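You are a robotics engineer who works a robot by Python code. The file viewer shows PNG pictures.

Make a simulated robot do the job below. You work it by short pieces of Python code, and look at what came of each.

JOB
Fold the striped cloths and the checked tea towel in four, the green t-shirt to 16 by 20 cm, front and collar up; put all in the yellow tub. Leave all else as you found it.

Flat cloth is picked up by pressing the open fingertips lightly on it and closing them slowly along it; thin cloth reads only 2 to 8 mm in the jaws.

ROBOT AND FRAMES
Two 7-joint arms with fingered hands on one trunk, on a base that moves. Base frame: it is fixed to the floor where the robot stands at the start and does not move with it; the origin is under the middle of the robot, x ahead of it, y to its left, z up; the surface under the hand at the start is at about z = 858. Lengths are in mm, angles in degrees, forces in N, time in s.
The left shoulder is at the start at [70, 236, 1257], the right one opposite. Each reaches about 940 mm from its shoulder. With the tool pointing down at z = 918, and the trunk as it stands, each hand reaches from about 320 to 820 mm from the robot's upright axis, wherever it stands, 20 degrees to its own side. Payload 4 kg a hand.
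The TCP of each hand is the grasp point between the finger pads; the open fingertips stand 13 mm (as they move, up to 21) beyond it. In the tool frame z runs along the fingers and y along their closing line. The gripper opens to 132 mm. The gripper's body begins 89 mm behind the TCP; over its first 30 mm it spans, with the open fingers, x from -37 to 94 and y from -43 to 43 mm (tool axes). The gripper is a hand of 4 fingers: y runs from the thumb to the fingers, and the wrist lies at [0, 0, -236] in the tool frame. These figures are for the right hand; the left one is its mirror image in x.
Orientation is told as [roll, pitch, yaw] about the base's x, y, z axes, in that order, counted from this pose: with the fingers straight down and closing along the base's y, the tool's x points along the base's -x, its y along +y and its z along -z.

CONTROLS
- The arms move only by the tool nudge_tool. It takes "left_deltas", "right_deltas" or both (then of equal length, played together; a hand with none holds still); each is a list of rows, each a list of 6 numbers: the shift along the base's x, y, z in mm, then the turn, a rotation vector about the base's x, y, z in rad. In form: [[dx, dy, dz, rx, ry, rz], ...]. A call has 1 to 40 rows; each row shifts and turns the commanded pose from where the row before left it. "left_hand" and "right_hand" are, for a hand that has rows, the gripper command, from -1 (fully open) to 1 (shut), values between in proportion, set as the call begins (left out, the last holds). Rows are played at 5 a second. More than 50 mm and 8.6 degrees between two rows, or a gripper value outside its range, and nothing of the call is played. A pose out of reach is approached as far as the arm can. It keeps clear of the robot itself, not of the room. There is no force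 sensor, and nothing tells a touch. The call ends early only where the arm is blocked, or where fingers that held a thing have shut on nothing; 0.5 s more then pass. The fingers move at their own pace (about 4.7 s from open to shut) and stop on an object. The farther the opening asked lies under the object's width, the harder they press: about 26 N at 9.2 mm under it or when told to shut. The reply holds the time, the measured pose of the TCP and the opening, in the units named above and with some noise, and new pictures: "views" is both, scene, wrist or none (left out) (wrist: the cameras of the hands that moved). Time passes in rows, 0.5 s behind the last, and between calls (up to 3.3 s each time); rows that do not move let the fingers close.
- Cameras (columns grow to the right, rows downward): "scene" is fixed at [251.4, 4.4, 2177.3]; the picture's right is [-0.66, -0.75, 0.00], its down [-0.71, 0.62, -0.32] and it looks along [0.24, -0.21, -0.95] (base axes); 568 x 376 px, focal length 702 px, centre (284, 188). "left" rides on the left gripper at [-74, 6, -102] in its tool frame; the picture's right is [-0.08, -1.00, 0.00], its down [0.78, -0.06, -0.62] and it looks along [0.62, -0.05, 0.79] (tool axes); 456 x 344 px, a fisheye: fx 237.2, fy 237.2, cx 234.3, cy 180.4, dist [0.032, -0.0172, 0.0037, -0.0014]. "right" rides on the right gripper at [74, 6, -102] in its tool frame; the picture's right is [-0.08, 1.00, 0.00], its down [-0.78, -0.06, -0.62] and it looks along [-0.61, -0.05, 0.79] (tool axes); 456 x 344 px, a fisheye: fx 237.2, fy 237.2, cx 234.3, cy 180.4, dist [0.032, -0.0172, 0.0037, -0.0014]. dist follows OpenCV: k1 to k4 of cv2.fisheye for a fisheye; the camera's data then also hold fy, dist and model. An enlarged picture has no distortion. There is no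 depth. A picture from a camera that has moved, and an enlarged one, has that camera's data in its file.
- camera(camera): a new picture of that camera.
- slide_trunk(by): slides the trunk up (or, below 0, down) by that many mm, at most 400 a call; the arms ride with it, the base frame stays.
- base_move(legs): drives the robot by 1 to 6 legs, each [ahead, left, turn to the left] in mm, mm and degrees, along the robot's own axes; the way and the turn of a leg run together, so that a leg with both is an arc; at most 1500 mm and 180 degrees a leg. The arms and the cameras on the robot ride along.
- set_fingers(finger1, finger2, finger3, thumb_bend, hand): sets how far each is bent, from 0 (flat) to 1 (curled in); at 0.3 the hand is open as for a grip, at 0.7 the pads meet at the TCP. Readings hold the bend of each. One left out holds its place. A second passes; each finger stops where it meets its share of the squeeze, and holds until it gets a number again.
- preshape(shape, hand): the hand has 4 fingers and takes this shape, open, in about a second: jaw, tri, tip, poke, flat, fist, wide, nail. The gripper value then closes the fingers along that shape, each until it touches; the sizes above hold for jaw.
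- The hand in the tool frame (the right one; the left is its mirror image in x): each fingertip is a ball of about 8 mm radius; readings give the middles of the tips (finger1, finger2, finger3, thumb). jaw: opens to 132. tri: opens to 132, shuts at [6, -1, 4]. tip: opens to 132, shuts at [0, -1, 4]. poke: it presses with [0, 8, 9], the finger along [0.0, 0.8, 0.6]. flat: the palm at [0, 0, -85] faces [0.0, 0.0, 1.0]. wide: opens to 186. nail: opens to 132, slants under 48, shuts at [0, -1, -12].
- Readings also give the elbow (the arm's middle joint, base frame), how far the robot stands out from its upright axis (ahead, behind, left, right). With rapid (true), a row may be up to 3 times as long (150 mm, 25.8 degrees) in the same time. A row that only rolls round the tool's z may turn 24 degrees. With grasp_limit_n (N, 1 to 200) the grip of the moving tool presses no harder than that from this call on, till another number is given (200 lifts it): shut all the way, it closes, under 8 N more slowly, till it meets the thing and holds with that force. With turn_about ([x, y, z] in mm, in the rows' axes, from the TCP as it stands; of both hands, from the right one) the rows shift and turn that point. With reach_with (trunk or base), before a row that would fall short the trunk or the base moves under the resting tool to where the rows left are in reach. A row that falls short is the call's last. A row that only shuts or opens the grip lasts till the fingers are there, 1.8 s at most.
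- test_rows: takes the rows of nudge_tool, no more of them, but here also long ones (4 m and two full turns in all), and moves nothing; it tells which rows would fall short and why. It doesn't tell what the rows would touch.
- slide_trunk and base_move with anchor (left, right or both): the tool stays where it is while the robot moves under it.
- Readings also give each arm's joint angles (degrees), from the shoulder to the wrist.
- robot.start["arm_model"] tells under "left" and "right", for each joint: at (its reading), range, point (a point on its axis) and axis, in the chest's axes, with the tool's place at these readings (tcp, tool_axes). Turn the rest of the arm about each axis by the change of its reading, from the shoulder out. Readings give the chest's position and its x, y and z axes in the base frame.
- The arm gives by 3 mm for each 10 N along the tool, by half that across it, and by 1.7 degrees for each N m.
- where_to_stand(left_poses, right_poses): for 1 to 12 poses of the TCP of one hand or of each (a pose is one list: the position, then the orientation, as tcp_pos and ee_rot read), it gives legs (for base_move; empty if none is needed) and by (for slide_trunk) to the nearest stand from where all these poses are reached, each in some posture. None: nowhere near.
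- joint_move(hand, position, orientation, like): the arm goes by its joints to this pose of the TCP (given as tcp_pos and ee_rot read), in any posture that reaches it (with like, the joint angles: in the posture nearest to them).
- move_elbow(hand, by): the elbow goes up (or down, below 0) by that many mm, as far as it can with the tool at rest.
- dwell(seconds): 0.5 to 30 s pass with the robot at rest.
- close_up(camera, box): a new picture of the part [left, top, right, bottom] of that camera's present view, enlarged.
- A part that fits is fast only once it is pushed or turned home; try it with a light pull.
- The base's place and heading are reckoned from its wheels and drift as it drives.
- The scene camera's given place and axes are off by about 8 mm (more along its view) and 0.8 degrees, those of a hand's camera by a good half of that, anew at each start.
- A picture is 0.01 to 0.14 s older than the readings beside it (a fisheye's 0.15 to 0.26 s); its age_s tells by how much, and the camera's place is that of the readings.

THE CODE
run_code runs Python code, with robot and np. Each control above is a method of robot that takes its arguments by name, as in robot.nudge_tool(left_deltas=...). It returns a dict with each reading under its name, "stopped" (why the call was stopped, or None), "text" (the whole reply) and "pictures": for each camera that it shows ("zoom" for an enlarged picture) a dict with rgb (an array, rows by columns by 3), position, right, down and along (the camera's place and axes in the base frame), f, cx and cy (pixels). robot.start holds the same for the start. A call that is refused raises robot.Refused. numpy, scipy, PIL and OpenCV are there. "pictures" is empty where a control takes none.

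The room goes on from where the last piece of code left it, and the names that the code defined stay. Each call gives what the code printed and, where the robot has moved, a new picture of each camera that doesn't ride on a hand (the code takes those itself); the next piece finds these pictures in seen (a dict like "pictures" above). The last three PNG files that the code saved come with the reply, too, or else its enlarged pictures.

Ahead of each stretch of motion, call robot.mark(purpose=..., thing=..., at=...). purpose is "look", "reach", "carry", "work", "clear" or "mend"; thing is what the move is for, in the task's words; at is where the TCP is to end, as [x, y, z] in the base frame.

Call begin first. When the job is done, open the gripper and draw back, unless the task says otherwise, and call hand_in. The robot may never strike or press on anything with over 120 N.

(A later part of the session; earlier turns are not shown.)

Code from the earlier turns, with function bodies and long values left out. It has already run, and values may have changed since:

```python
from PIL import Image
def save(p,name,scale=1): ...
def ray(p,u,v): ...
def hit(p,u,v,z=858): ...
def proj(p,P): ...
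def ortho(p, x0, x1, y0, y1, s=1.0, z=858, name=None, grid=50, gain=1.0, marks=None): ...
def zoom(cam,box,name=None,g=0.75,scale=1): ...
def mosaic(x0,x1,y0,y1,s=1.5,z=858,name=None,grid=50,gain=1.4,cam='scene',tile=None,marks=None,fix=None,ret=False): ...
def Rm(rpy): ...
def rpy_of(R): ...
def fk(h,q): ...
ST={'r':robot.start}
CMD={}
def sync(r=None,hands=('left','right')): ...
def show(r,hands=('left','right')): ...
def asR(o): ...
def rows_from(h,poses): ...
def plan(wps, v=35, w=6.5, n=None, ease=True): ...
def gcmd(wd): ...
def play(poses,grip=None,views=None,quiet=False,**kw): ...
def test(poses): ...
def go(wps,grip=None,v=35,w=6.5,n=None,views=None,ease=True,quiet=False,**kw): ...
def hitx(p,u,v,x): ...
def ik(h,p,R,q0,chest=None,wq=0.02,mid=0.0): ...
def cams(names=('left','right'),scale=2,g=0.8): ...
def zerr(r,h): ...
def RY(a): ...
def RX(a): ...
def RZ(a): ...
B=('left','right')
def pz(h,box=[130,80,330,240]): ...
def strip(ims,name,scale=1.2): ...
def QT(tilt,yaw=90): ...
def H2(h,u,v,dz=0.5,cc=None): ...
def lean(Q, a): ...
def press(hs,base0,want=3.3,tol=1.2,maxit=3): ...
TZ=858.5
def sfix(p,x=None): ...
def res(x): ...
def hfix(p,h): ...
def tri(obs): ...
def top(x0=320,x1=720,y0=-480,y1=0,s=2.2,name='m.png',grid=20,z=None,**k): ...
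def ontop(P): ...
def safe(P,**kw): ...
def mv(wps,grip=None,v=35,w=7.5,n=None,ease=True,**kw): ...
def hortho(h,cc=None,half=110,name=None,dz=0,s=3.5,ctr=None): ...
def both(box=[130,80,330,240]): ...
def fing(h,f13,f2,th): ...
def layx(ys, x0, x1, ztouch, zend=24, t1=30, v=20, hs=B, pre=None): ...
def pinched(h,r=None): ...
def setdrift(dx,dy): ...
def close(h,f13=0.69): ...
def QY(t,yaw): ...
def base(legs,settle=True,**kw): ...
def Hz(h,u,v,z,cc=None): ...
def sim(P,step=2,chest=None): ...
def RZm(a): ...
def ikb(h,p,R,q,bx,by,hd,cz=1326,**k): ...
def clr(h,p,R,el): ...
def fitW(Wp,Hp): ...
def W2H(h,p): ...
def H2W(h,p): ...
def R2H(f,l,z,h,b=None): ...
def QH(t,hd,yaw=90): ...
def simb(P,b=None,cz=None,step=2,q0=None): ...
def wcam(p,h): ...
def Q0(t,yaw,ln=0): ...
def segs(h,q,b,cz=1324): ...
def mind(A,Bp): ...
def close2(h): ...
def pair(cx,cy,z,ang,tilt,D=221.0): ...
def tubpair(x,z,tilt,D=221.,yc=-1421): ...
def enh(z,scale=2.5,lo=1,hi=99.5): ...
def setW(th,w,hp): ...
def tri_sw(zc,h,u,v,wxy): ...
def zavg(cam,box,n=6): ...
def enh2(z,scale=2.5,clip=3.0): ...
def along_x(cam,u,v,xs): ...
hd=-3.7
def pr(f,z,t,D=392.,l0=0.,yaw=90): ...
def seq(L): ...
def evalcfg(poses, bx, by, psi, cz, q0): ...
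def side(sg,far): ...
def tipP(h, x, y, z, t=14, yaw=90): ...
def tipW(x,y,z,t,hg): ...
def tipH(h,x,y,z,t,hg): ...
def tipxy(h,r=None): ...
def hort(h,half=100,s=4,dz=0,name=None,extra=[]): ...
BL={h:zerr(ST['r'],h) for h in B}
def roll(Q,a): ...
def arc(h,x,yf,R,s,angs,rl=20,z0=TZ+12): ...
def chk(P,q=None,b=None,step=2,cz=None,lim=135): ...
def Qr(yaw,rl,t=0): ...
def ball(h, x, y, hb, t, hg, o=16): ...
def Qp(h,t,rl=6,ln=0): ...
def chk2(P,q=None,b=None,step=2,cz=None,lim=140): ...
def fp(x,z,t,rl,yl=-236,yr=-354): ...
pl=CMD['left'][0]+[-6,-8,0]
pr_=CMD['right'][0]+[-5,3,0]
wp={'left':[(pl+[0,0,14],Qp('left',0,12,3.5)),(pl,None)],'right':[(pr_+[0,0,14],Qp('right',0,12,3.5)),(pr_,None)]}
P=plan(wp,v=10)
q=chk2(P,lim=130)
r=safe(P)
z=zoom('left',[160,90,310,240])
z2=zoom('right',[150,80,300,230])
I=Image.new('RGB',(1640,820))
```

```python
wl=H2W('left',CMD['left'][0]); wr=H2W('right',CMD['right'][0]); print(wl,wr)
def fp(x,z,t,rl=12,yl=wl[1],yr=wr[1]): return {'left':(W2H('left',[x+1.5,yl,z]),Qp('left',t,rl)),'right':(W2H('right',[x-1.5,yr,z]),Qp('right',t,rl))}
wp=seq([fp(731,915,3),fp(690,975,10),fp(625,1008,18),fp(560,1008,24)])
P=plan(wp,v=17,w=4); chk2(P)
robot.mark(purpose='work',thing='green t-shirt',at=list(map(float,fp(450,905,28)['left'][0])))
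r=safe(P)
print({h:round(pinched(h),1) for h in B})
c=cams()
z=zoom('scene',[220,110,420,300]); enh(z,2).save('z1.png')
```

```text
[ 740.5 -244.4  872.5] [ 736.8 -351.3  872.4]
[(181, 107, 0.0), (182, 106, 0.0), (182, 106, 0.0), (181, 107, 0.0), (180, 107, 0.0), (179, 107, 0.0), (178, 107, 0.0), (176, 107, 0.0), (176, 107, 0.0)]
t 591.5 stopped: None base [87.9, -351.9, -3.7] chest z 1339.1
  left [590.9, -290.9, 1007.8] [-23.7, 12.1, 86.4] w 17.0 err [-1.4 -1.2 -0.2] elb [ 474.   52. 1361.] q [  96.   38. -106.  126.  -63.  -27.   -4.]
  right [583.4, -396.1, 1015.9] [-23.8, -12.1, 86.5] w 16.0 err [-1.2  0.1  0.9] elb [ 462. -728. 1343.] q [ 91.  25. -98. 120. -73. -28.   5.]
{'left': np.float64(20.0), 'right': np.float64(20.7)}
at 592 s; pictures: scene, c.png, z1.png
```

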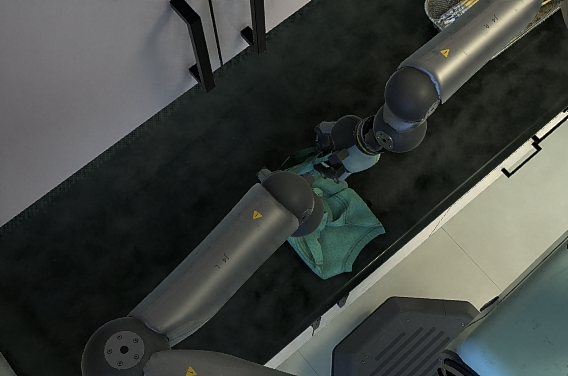

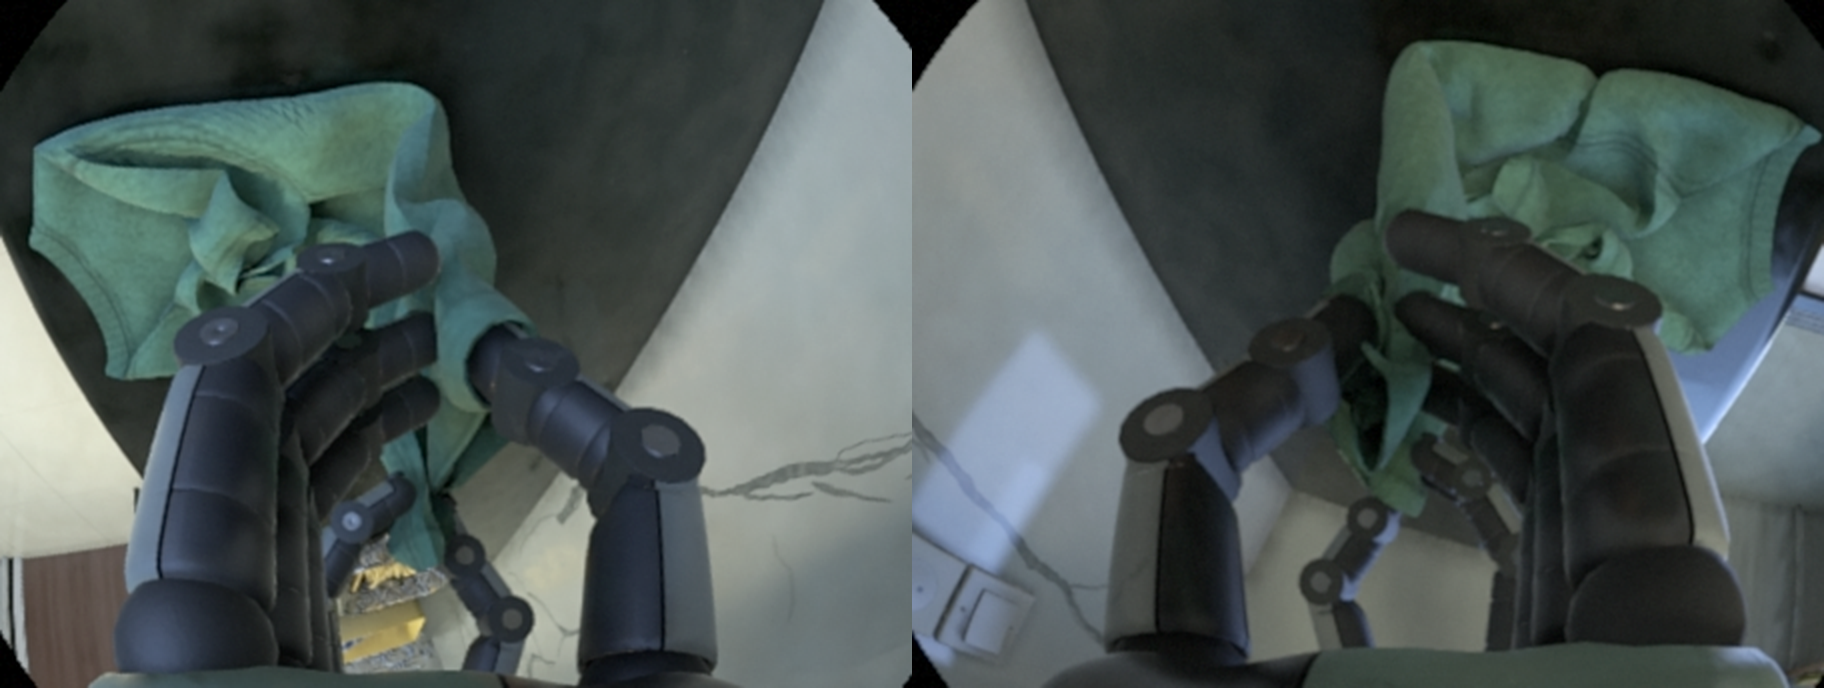

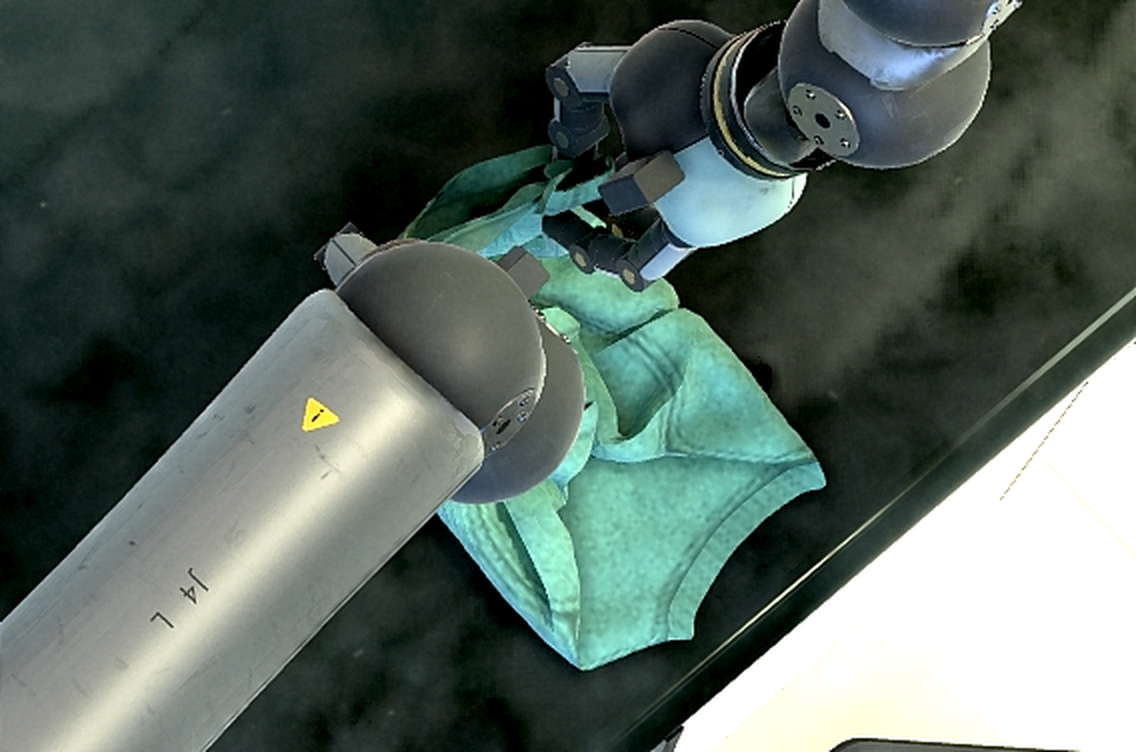

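```python
wp=seq([fp(505,972,27),fp(468,918,30)])
P=plan(wp,v=15,w=4); q=chk2(P); print({h:np.round(q[h]) for h in B})
r=safe(P)
c=cams()
top(340,700,-480,-120,2.4,'m.png',20)
for h in B: ortho(wcam(c[h],h),340,700,-480,-120,2.2,z=TZ+10,name='o_'+h+'.png',grid=20,gain=1.3)
```

```text
[(175, 107, 0.0), (175, 107, 0.0), (174, 107, 0.0), (173, 107, 0.0), (172, 107, 0.0), (172, 107, 0.0)]
{'left': array([  82.,   35., -117.,  134.,  -57.,  -57.,   -0.]), 'right': array([  81.,   16., -111.,  127.,  -76.,  -54.,   23.])}
t 595.0 stopped: None base [87.9, -351.9, -3.7] chest z 1330.7
  left [499.9, -285.6, 917.7] [-29.9, 12.1, 86.3] w 17.0 err [-0.6 -1.7 -0.3] elb [ 482.   31. 1279.] q [  83.   34. -116.  135.  -62.  -56.    5.]
  right [491.6, -390.5, 926.1] [-29.8, -12.0, 86.6] w 16.0 err [-1.2 -0.1  1.1] elb [ 482. -661. 1302.] q [  88.   13. -116.  129.  -73.  -51.   29.]
at 595 s; pictures: scene, m.png, o_left.png, o_right.png
```

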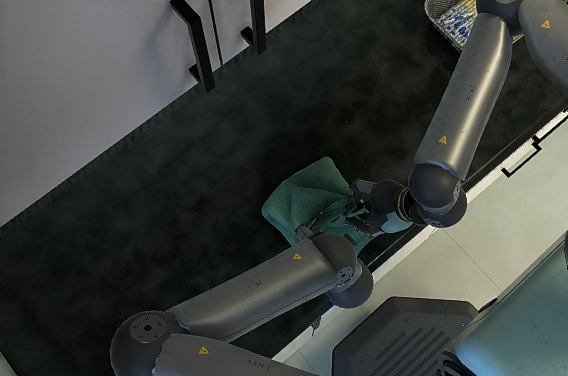

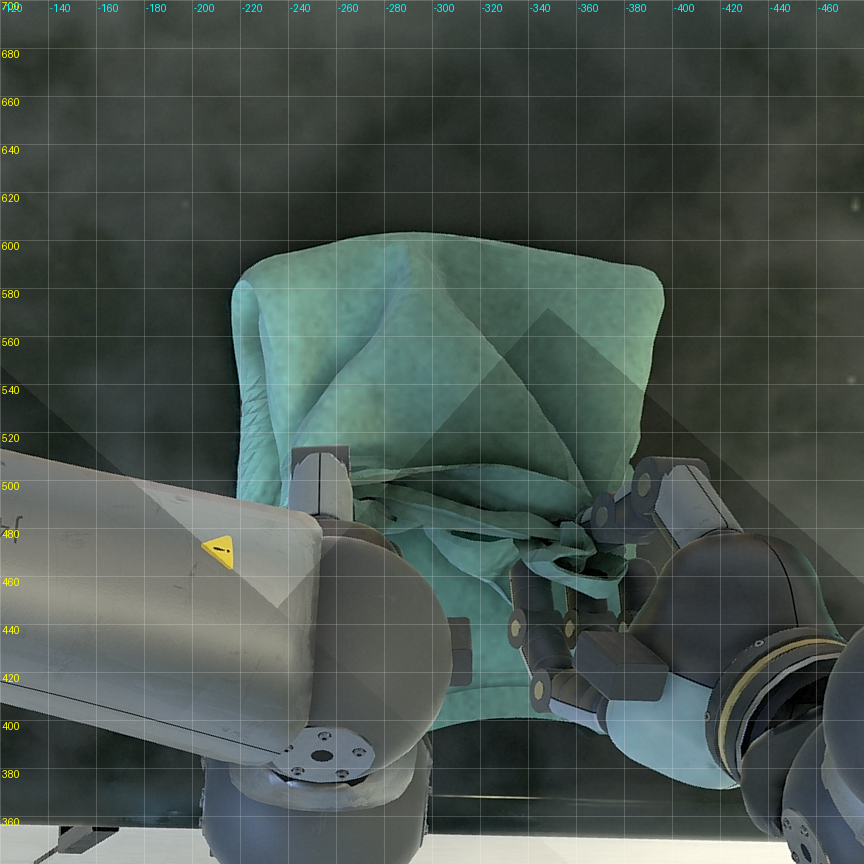

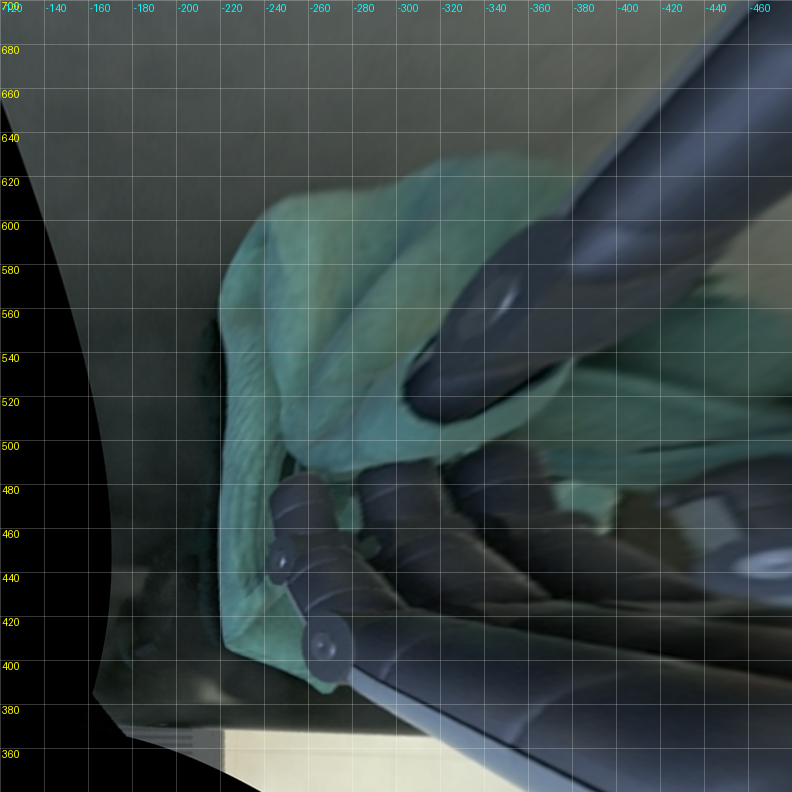

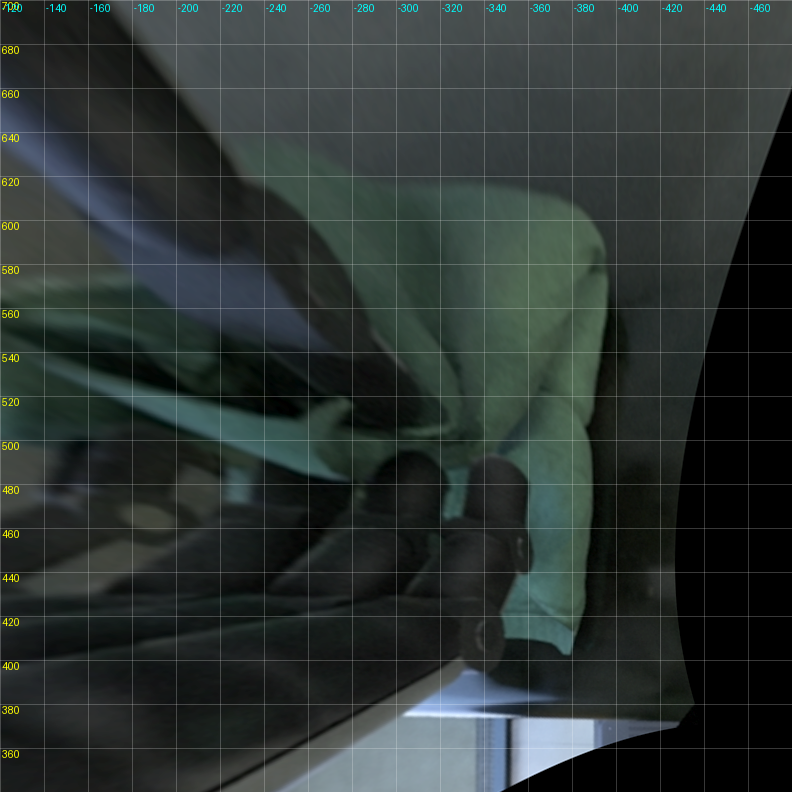

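```python
wp=seq([fp(448,905,30),fp(436,890,30)])
P=plan(wp,v=10,w=4); q=chk2(P); print({h:np.round(q[h]) for h in B})
r=safe(P)
c=cams()
top(340,700,-480,-120,2.4,'m.png',20)
```

```text
[(172, 107, 0.0), (172, 107, 0.0), (172, 107, 0.0)]
{'left': array([  78.,   33., -119.,  135.,  -57.,  -63.,    2.]), 'right': array([  83.,    9., -120.,  128.,  -75.,  -56.,   35.])}
t 596.8 stopped: None base [87.9, -351.9, -3.7] chest z 1328.2
  left [467.6, -282.8, 890.0] [-29.9, 12.1, 86.4] w 16.6 err [-0.9 -0.9  0. ] elb [ 482.   20. 1252.] q [  79.   32. -120.  136.  -60.  -64.    6.]
  right [460.3, -388.2, 899.0] [-30.0, -12.0, 86.6] w 16.0 err [-0.5  0.2  2. ] elb [ 487. -617. 1295.] q [  87.    5. -124.  130.  -74.  -54.   40.]
at 598 s; pictures: scene, c.png, m.png
```

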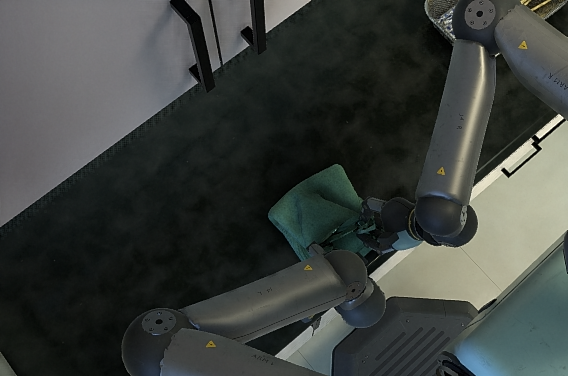

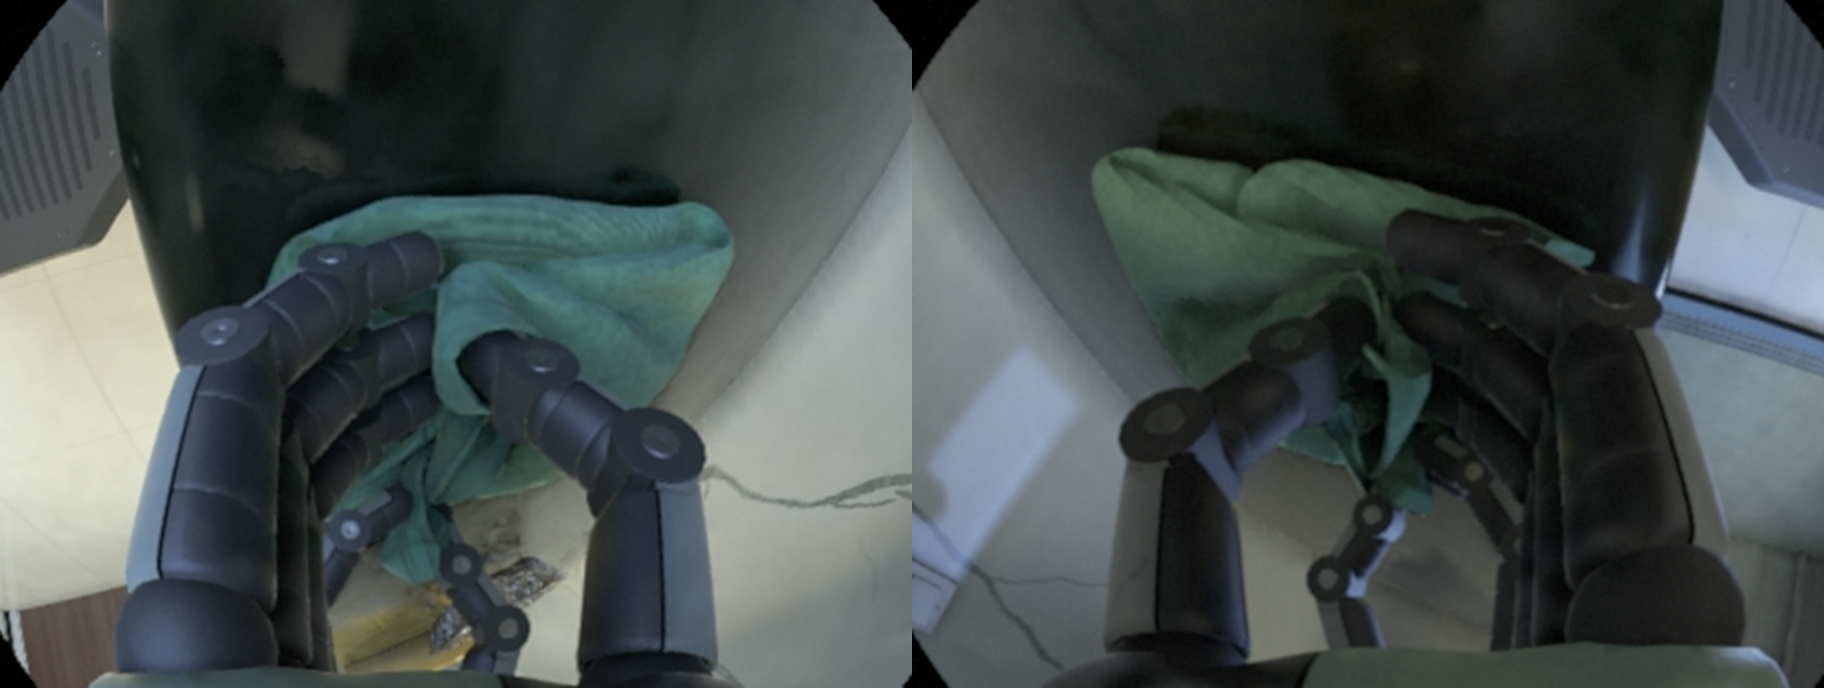

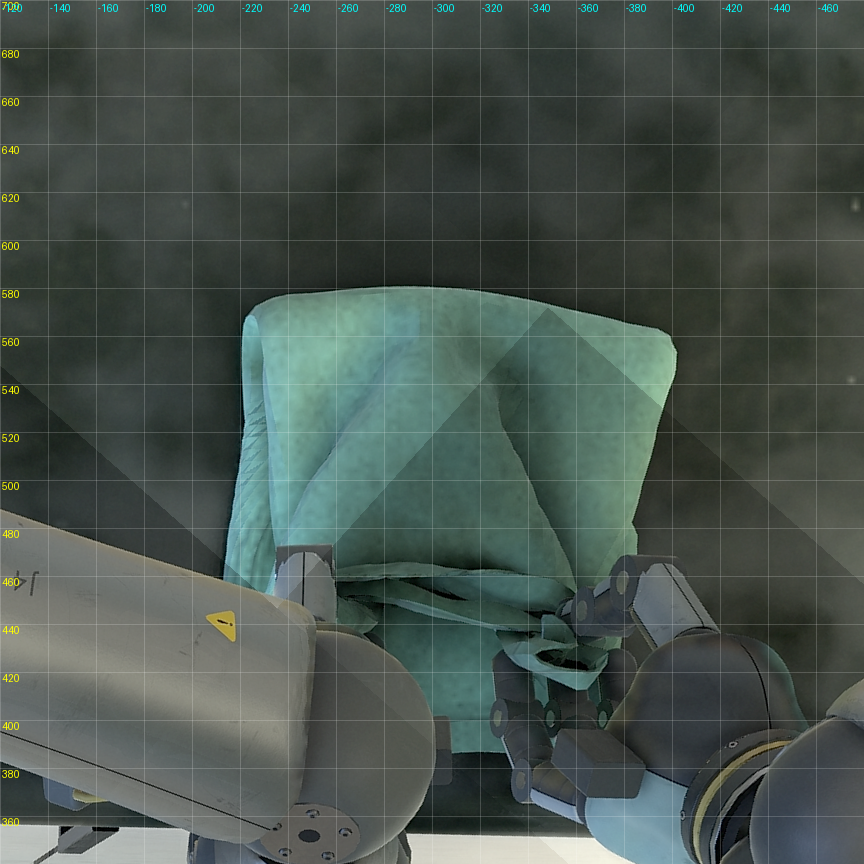

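```python
robot.mark(purpose='clear',thing='green t-shirt',at=list(map(float,fp(470,965,10,8,-170,-430)['left'][0])))
r=go({h:[(CMD[h][0]+[0,0,3],None)] for h in B},grip={'left':24,'right':24},n=1)
wp=seq([fp(440,912,25),fp(450,945,16,11,-232,-364)])
P=plan(wp,v=12,w=4); chk2(P)
r=safe(P,grip={'left':40,'right':40})
c=cams()
```

```text
t 598.2 stopped: None base [87.9, -351.9, -3.7] chest z 1328.1
  left [468.0, -282.6, 893.0] [-29.9, 12.1, 86.3] w 22.3 err [-0.5 -0.7  0. ] elb [ 483.   19. 1254.] q [  79.   32. -119.  136.  -61.  -63.    8.]
  right [459.3, -388.5, 901.5] [-29.9, -12.0, 86.7] w 24.1 err [-1.5 -0.1  1.5] elb [ 487. -616. 1296.] q [  88.    5. -123.  130.  -74.  -54.   40.]
[(174, 106, 0.0), (179, 111, 0.0), (194, 127, 0.0), (199, 132, 0.0)]
t 601.1 stopped: None base [87.9, -351.9, -3.7] chest z 1328.1
  left [481.8, -271.4, 943.9] [-16.3, 10.9, 86.3] w 39.3 err [-1.5 -1.  -1.1] elb [ 473.   55. 1317.] q [  90.   39. -110.  137.  -66.  -32.    4.]
  right [473.3, -402.5, 953.1] [-16.4, -11.1, 86.5] w 39.9 err [-0.7 -0.5  1.1] elb [ 470. -705. 1350.] q [  96.   20. -113.  132.  -65.  -29.   19.]
at 601 s; pictures: scene, c.png
```

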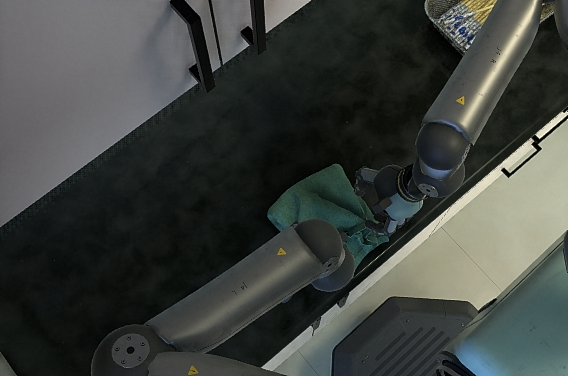

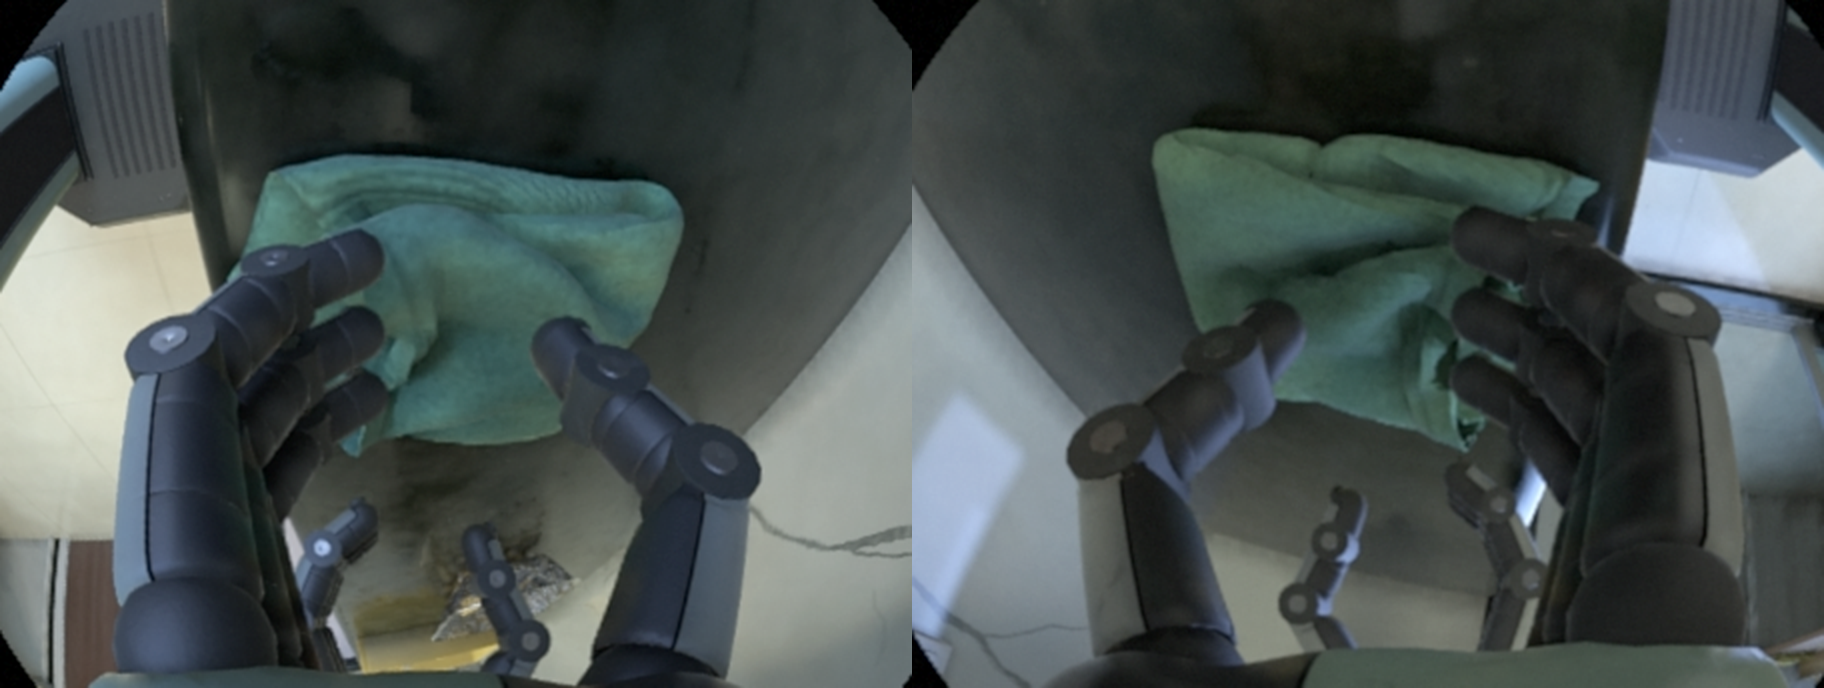

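```python
wp={'left':[(W2H('left',[490,-150,965]),Qp('left',8,5)),(W2H('left',[520,-70,965]),Qp('left',0,0))],
    'right':[(W2H('right',[520,-385,968]),Qp('right',8,5)),(W2H('right',[590,-400,965]),Qp('right',0,0))]}
P=plan(wp,v=22,w=6); chk2(P)
robot.mark(purpose='reach',thing='green t-shirt',at=list(map(float,W2H('right',[560,-308,873]))))
r=safe(P,grip={'right':50})
c=cams()
top(330,650,-460,-140,3,'m.png',20)
zl=zavg('left',[100,180,300,310],3); enh(zl,2.2).save('z1.png')
```

```text
[(218, 161, 0.0), (250, 208, 0.0), (282, 257, 0.0), (316, 306, 0.0), (333, 337, 0.0)]
t 603.8 stopped: None base [87.9, -351.9, -3.7] chest z 1332.0
  left [561.4, -113.6, 964.0] [-0.1, 0.1, 86.5] w 39.3 err [-0.4 -0.6 -1. ] elb [ 421.  122. 1355.] q [  98.   53. -111.  116.  -75.   -2.  -28.]
  right [612.4, -446.7, 973.0] [-0.2, 0.0, 86.4] w 49.8 err [-0.6  0.1  1. ] elb [ 474. -682. 1379.] q [ 100.   16. -112.   93.  -70.    8.  -14.]
at 604 s; pictures: scene, c.png, m.png, z1.png
```

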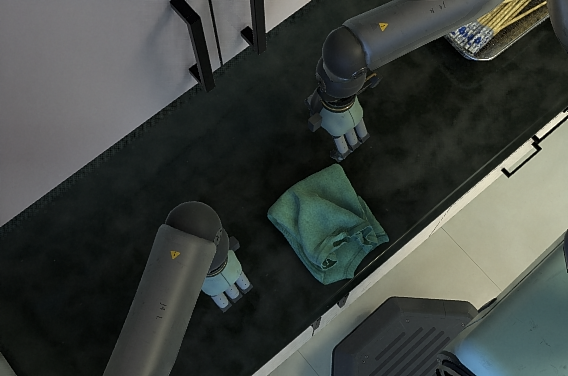

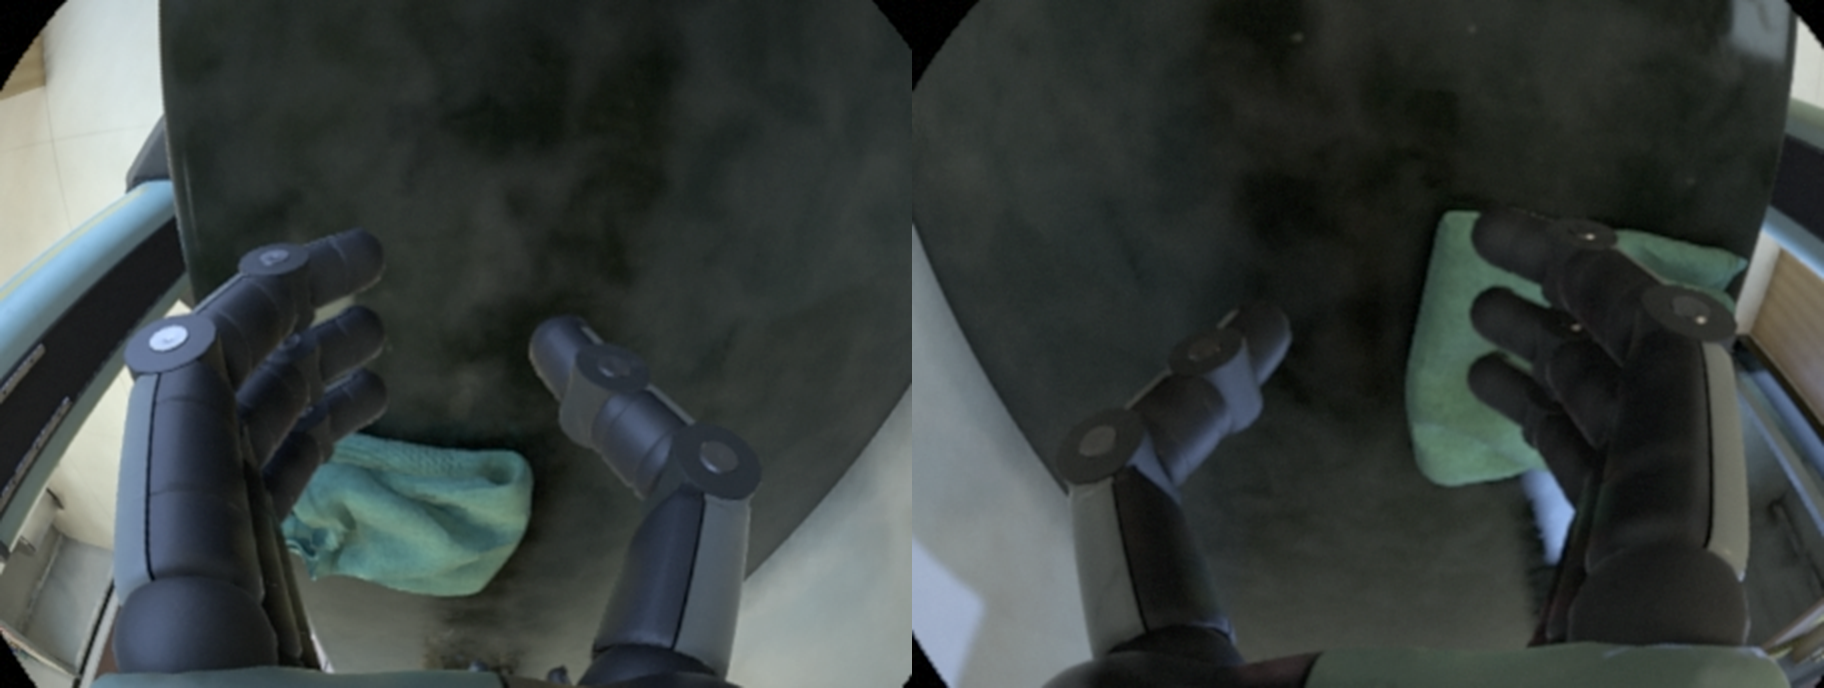

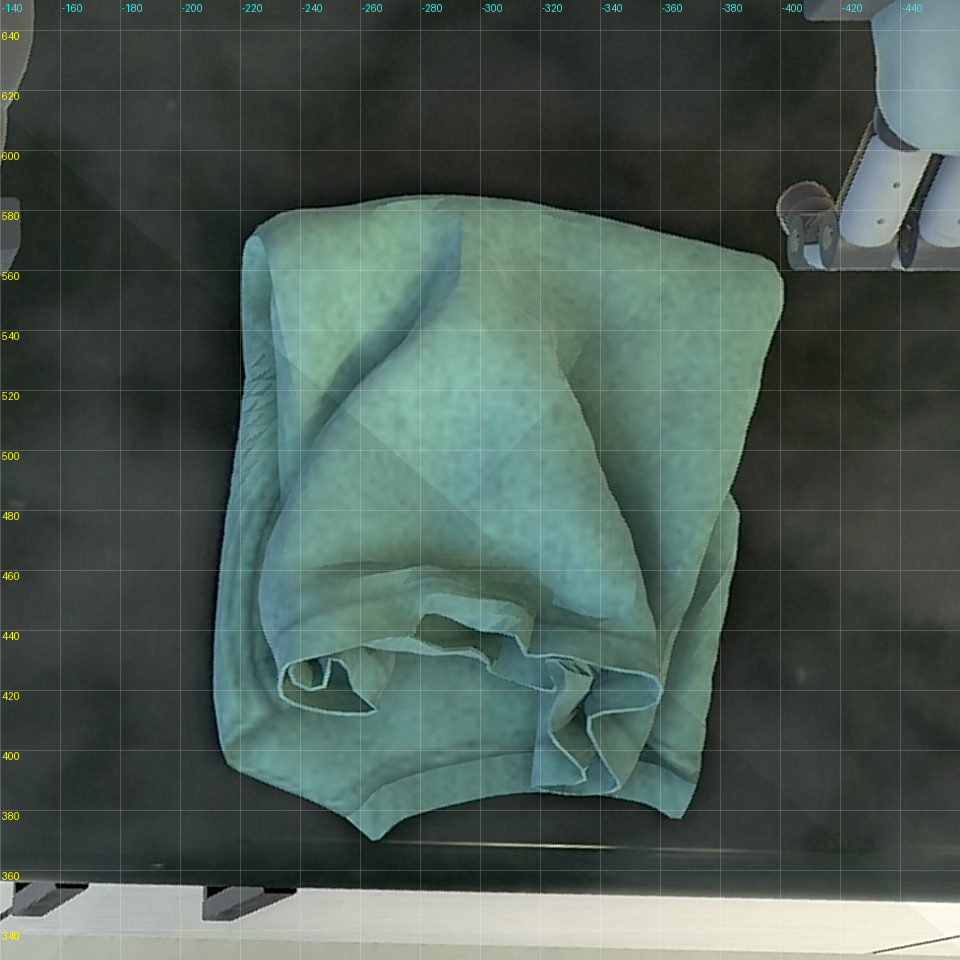

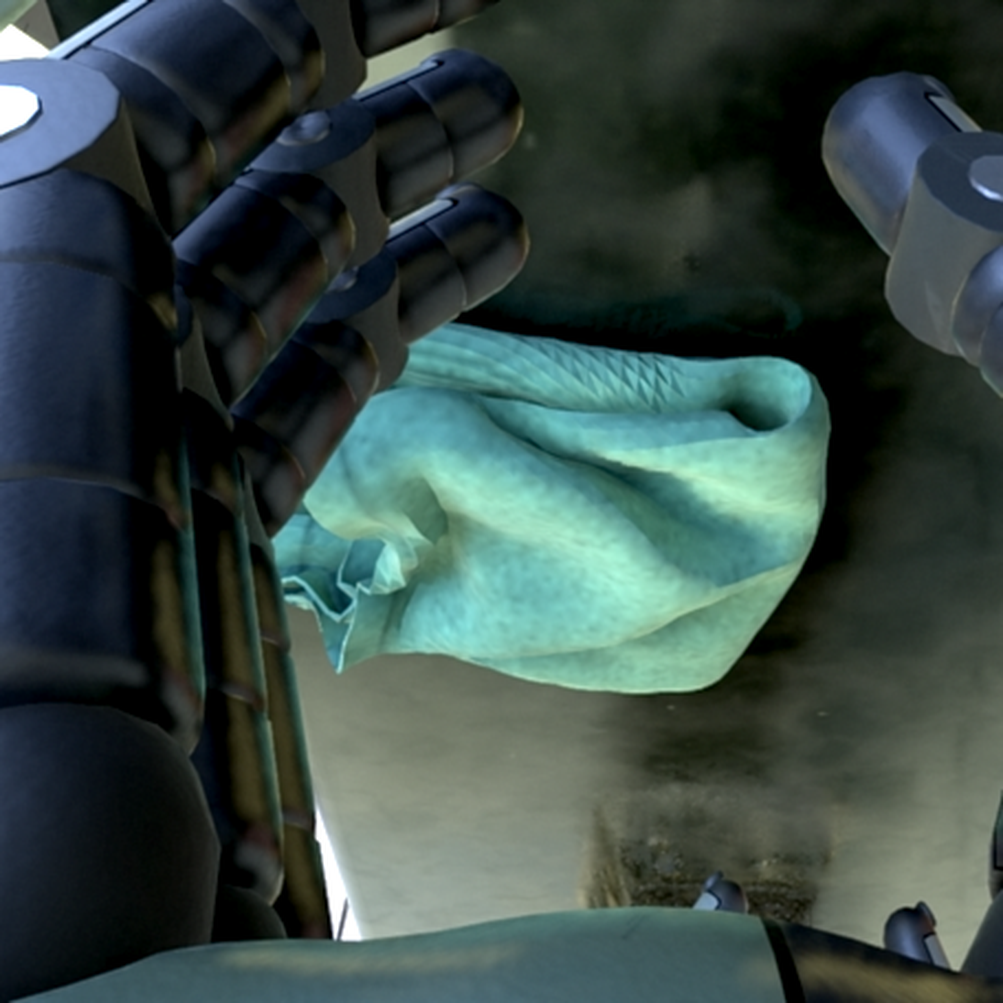

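```python
wp={'right':[(W2H('right',[570,-335,945]),lean(QH(0,hd-4),5)),(W2H('right',[562,-305,920]),lean(QH(0,hd-6),8))]}
P=plan(wp,v=20,w=6); chk2(P)
robot.mark(purpose='reach',thing='green t-shirt',at=list(map(float,W2H('right',[562,-305,877]))))
r=safe(P,grip={'right':46})
c=cams()
hort('right',dz=14,half=110,s=3.8); BL['right']=zerr(ST['r'],'right'); print(tipxy('right').tolist())
```

```text
[(314, 315, 0.0), (284, 283, 0.0), (259, 256, 0.0), (245, 242, 0.0)]
t 606.4 stopped: None base [87.9, -351.9, -3.7] chest z 1332.0
  right [590.2, -349.9, 927.9] [7.7, -0.1, 80.5] w 45.6 err [-0.8  0.3  0.9] elb [ 490. -592. 1333.] q [  92.    1. -111.   77.  -71.   14.   -8.]
[[555.5, -367.4, 927.2], [559.2, -344.0, 926.7], [563.0, -321.7, 927.5], [621.1, -355.2, 920.2]]
at 606 s; pictures: scene, c.png, o_right.png
```

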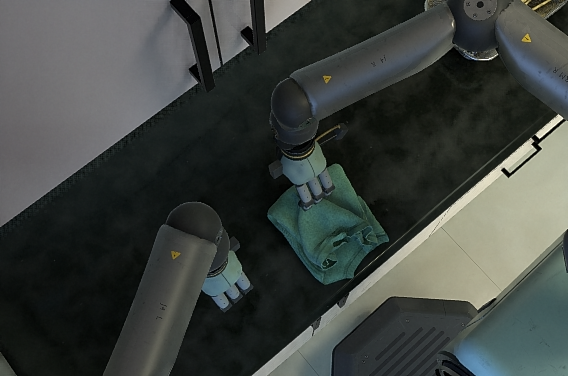

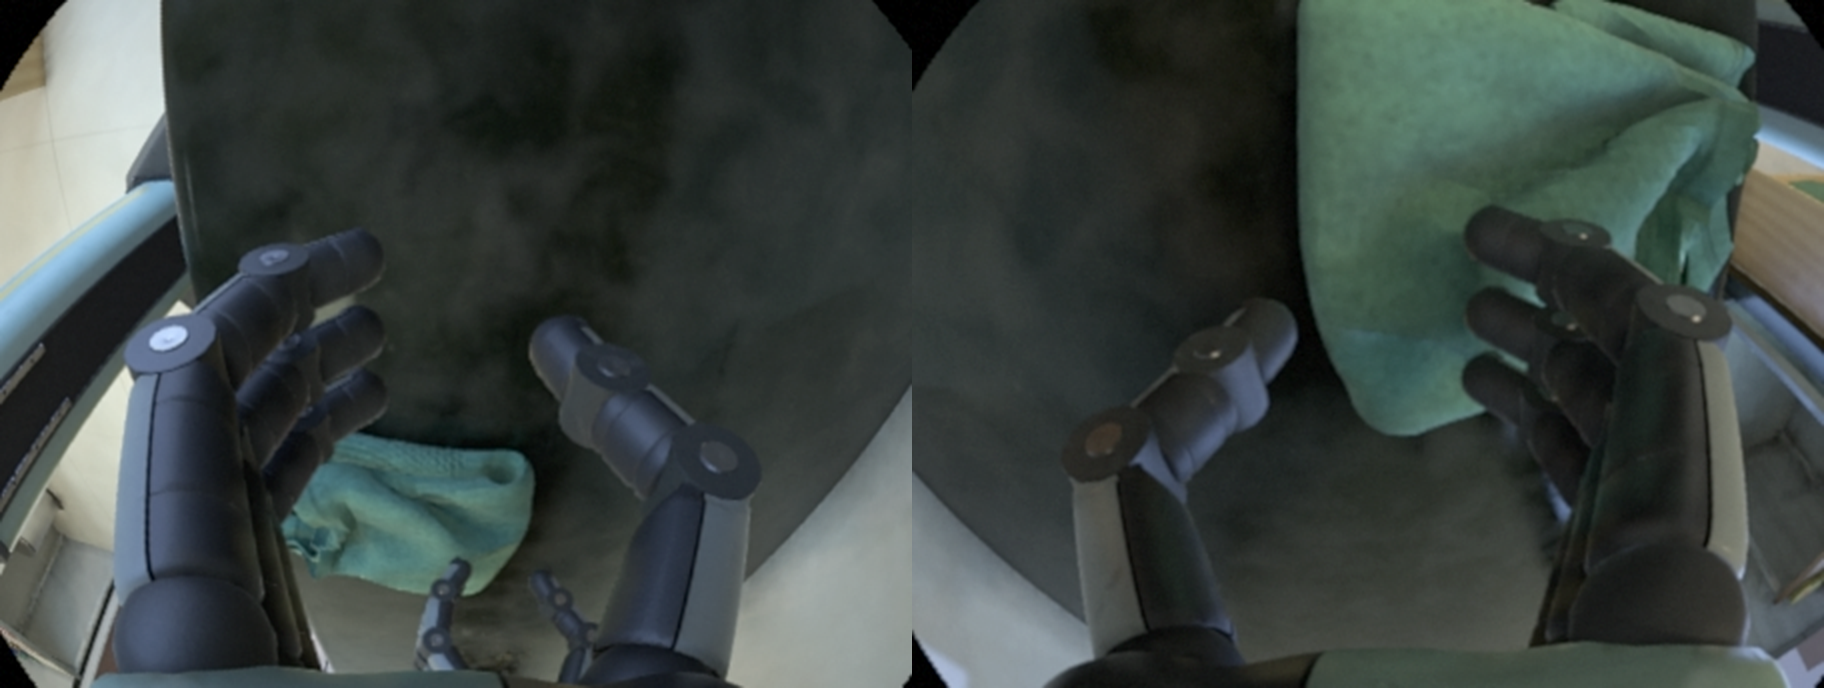

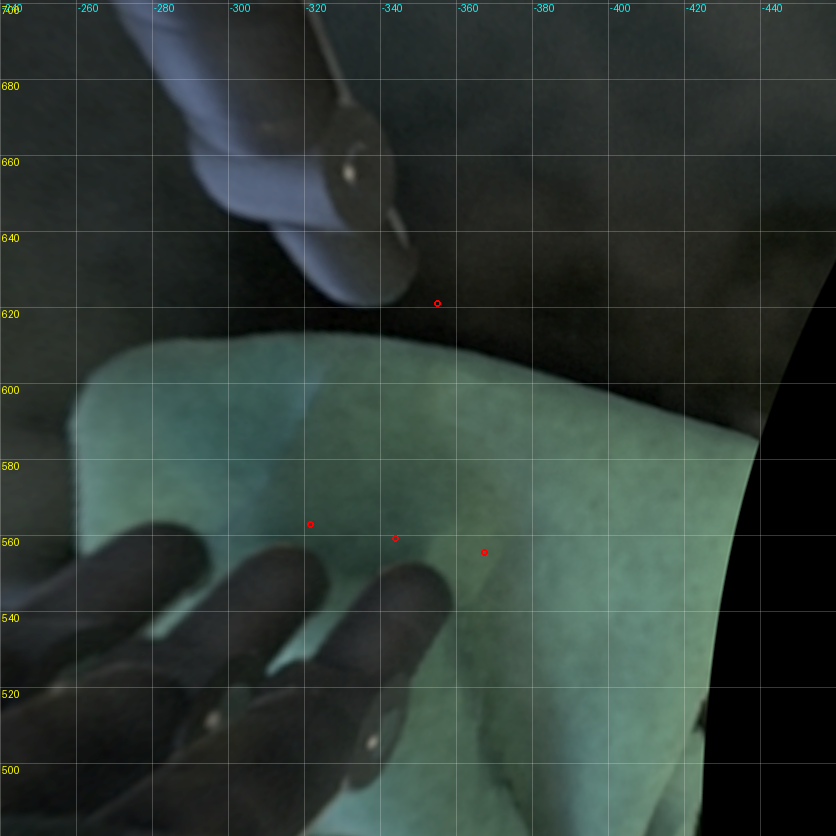

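```python
p=CMD['right'][0]+[0,0,0]; p[2]=880
r=mv({'right':[(p+[0,0,16],None),(p,None)]},v=10)
print(zerr(r,'right')-BL['right'],tipxy('right').tolist())
c=cams()
```

```text
t 608.3 stopped: None base [87.9, -351.9, -3.7] chest z 1331.9
  right [590.1, -350.5, 882.6] [7.8, -0.1, 80.5] w 45.8 err [-0.9 -0.3  2.6] elb [ 489. -581. 1309.] q [  88.   -0. -115.   73.  -67.   13.   -9.]
1.7000000000000455 [[555.4, -368.0, 881.9], [559.1, -344.6, 881.5], [562.9, -322.3, 882.2], [621.0, -355.8, 874.9]]
at 608 s; pictures: scene, c.png
```

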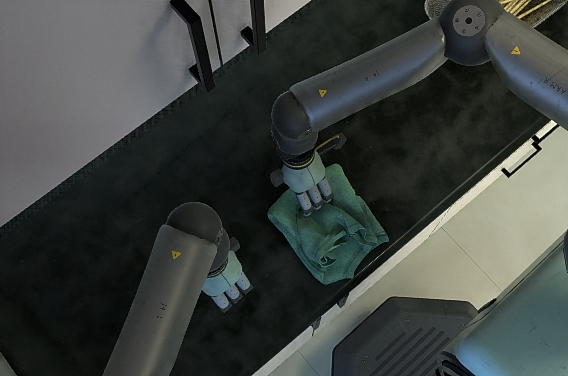

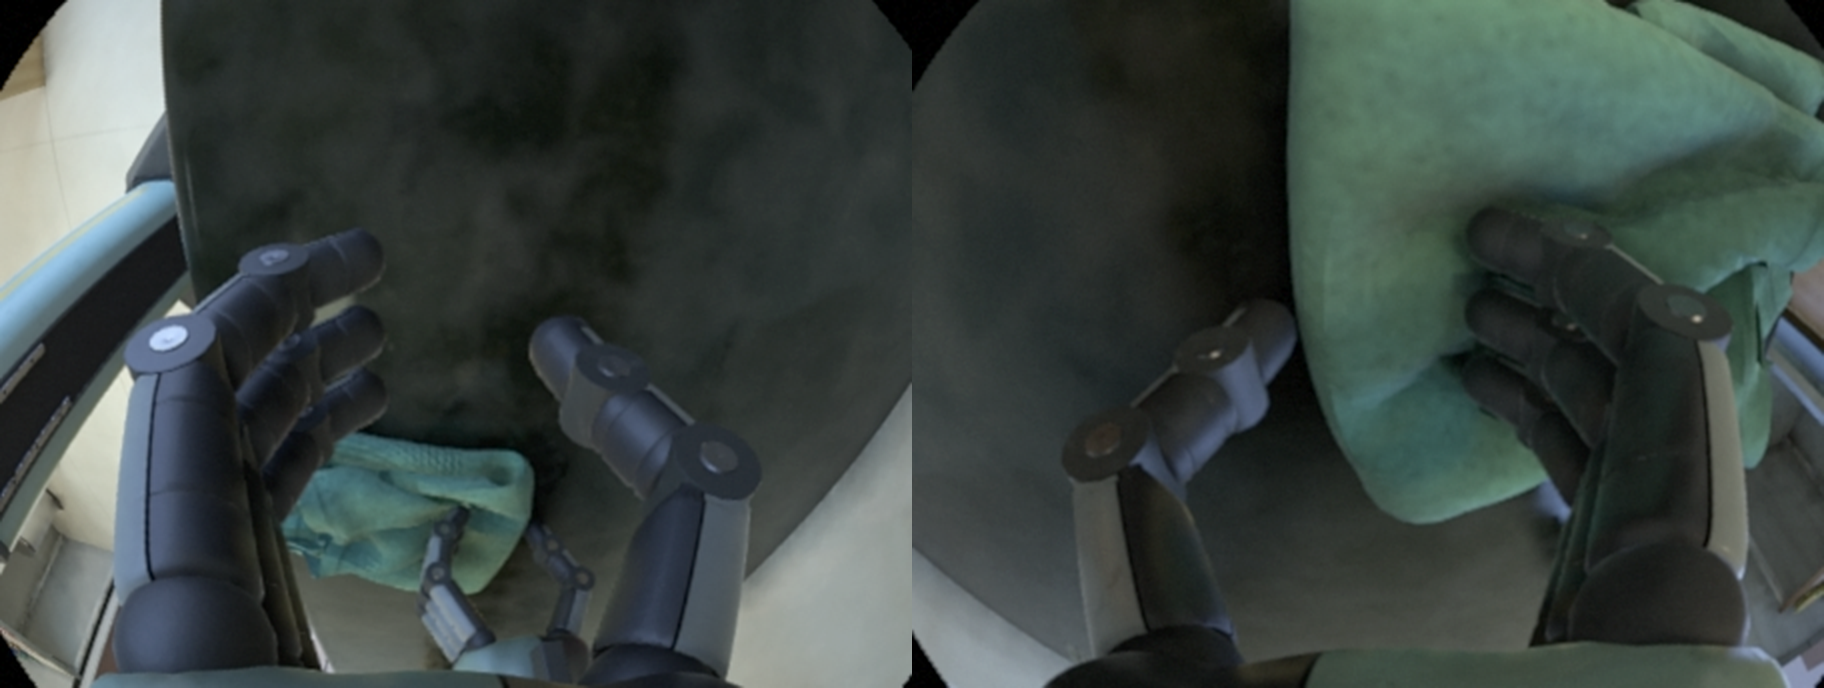

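```python
fing('right',.62,.62,.62)
fing('right',.68,.73,.74)
print(pinched('right'))
c=cams()
z2=zoom('right',[140,70,320,250]); enh(z2,1.8).save('z1.png')
top(330,650,-460,-140,3,'m.png',20)
```

```text
right 609.1 None [[23.3, 22.5, 4.9], [-0.3, 21.8, 4.9], [-23.5, 22.0, 4.6], [0.4, -22.8, 3.9]] [0.61, 0.62, 0.62, 0.62] zerr 3.0
right 610.1 None [[22.9, 13.4, 4.9], [0.3, 12.2, 5.7], [-22.8, 12.5, 5.7], [-0.3, -8.9, 2.6]] [0.66, 0.67, 0.67, 0.7] zerr 4.1
21.33494785557256
at 613 s; pictures: scene, c.png, z1.png, m.png
```

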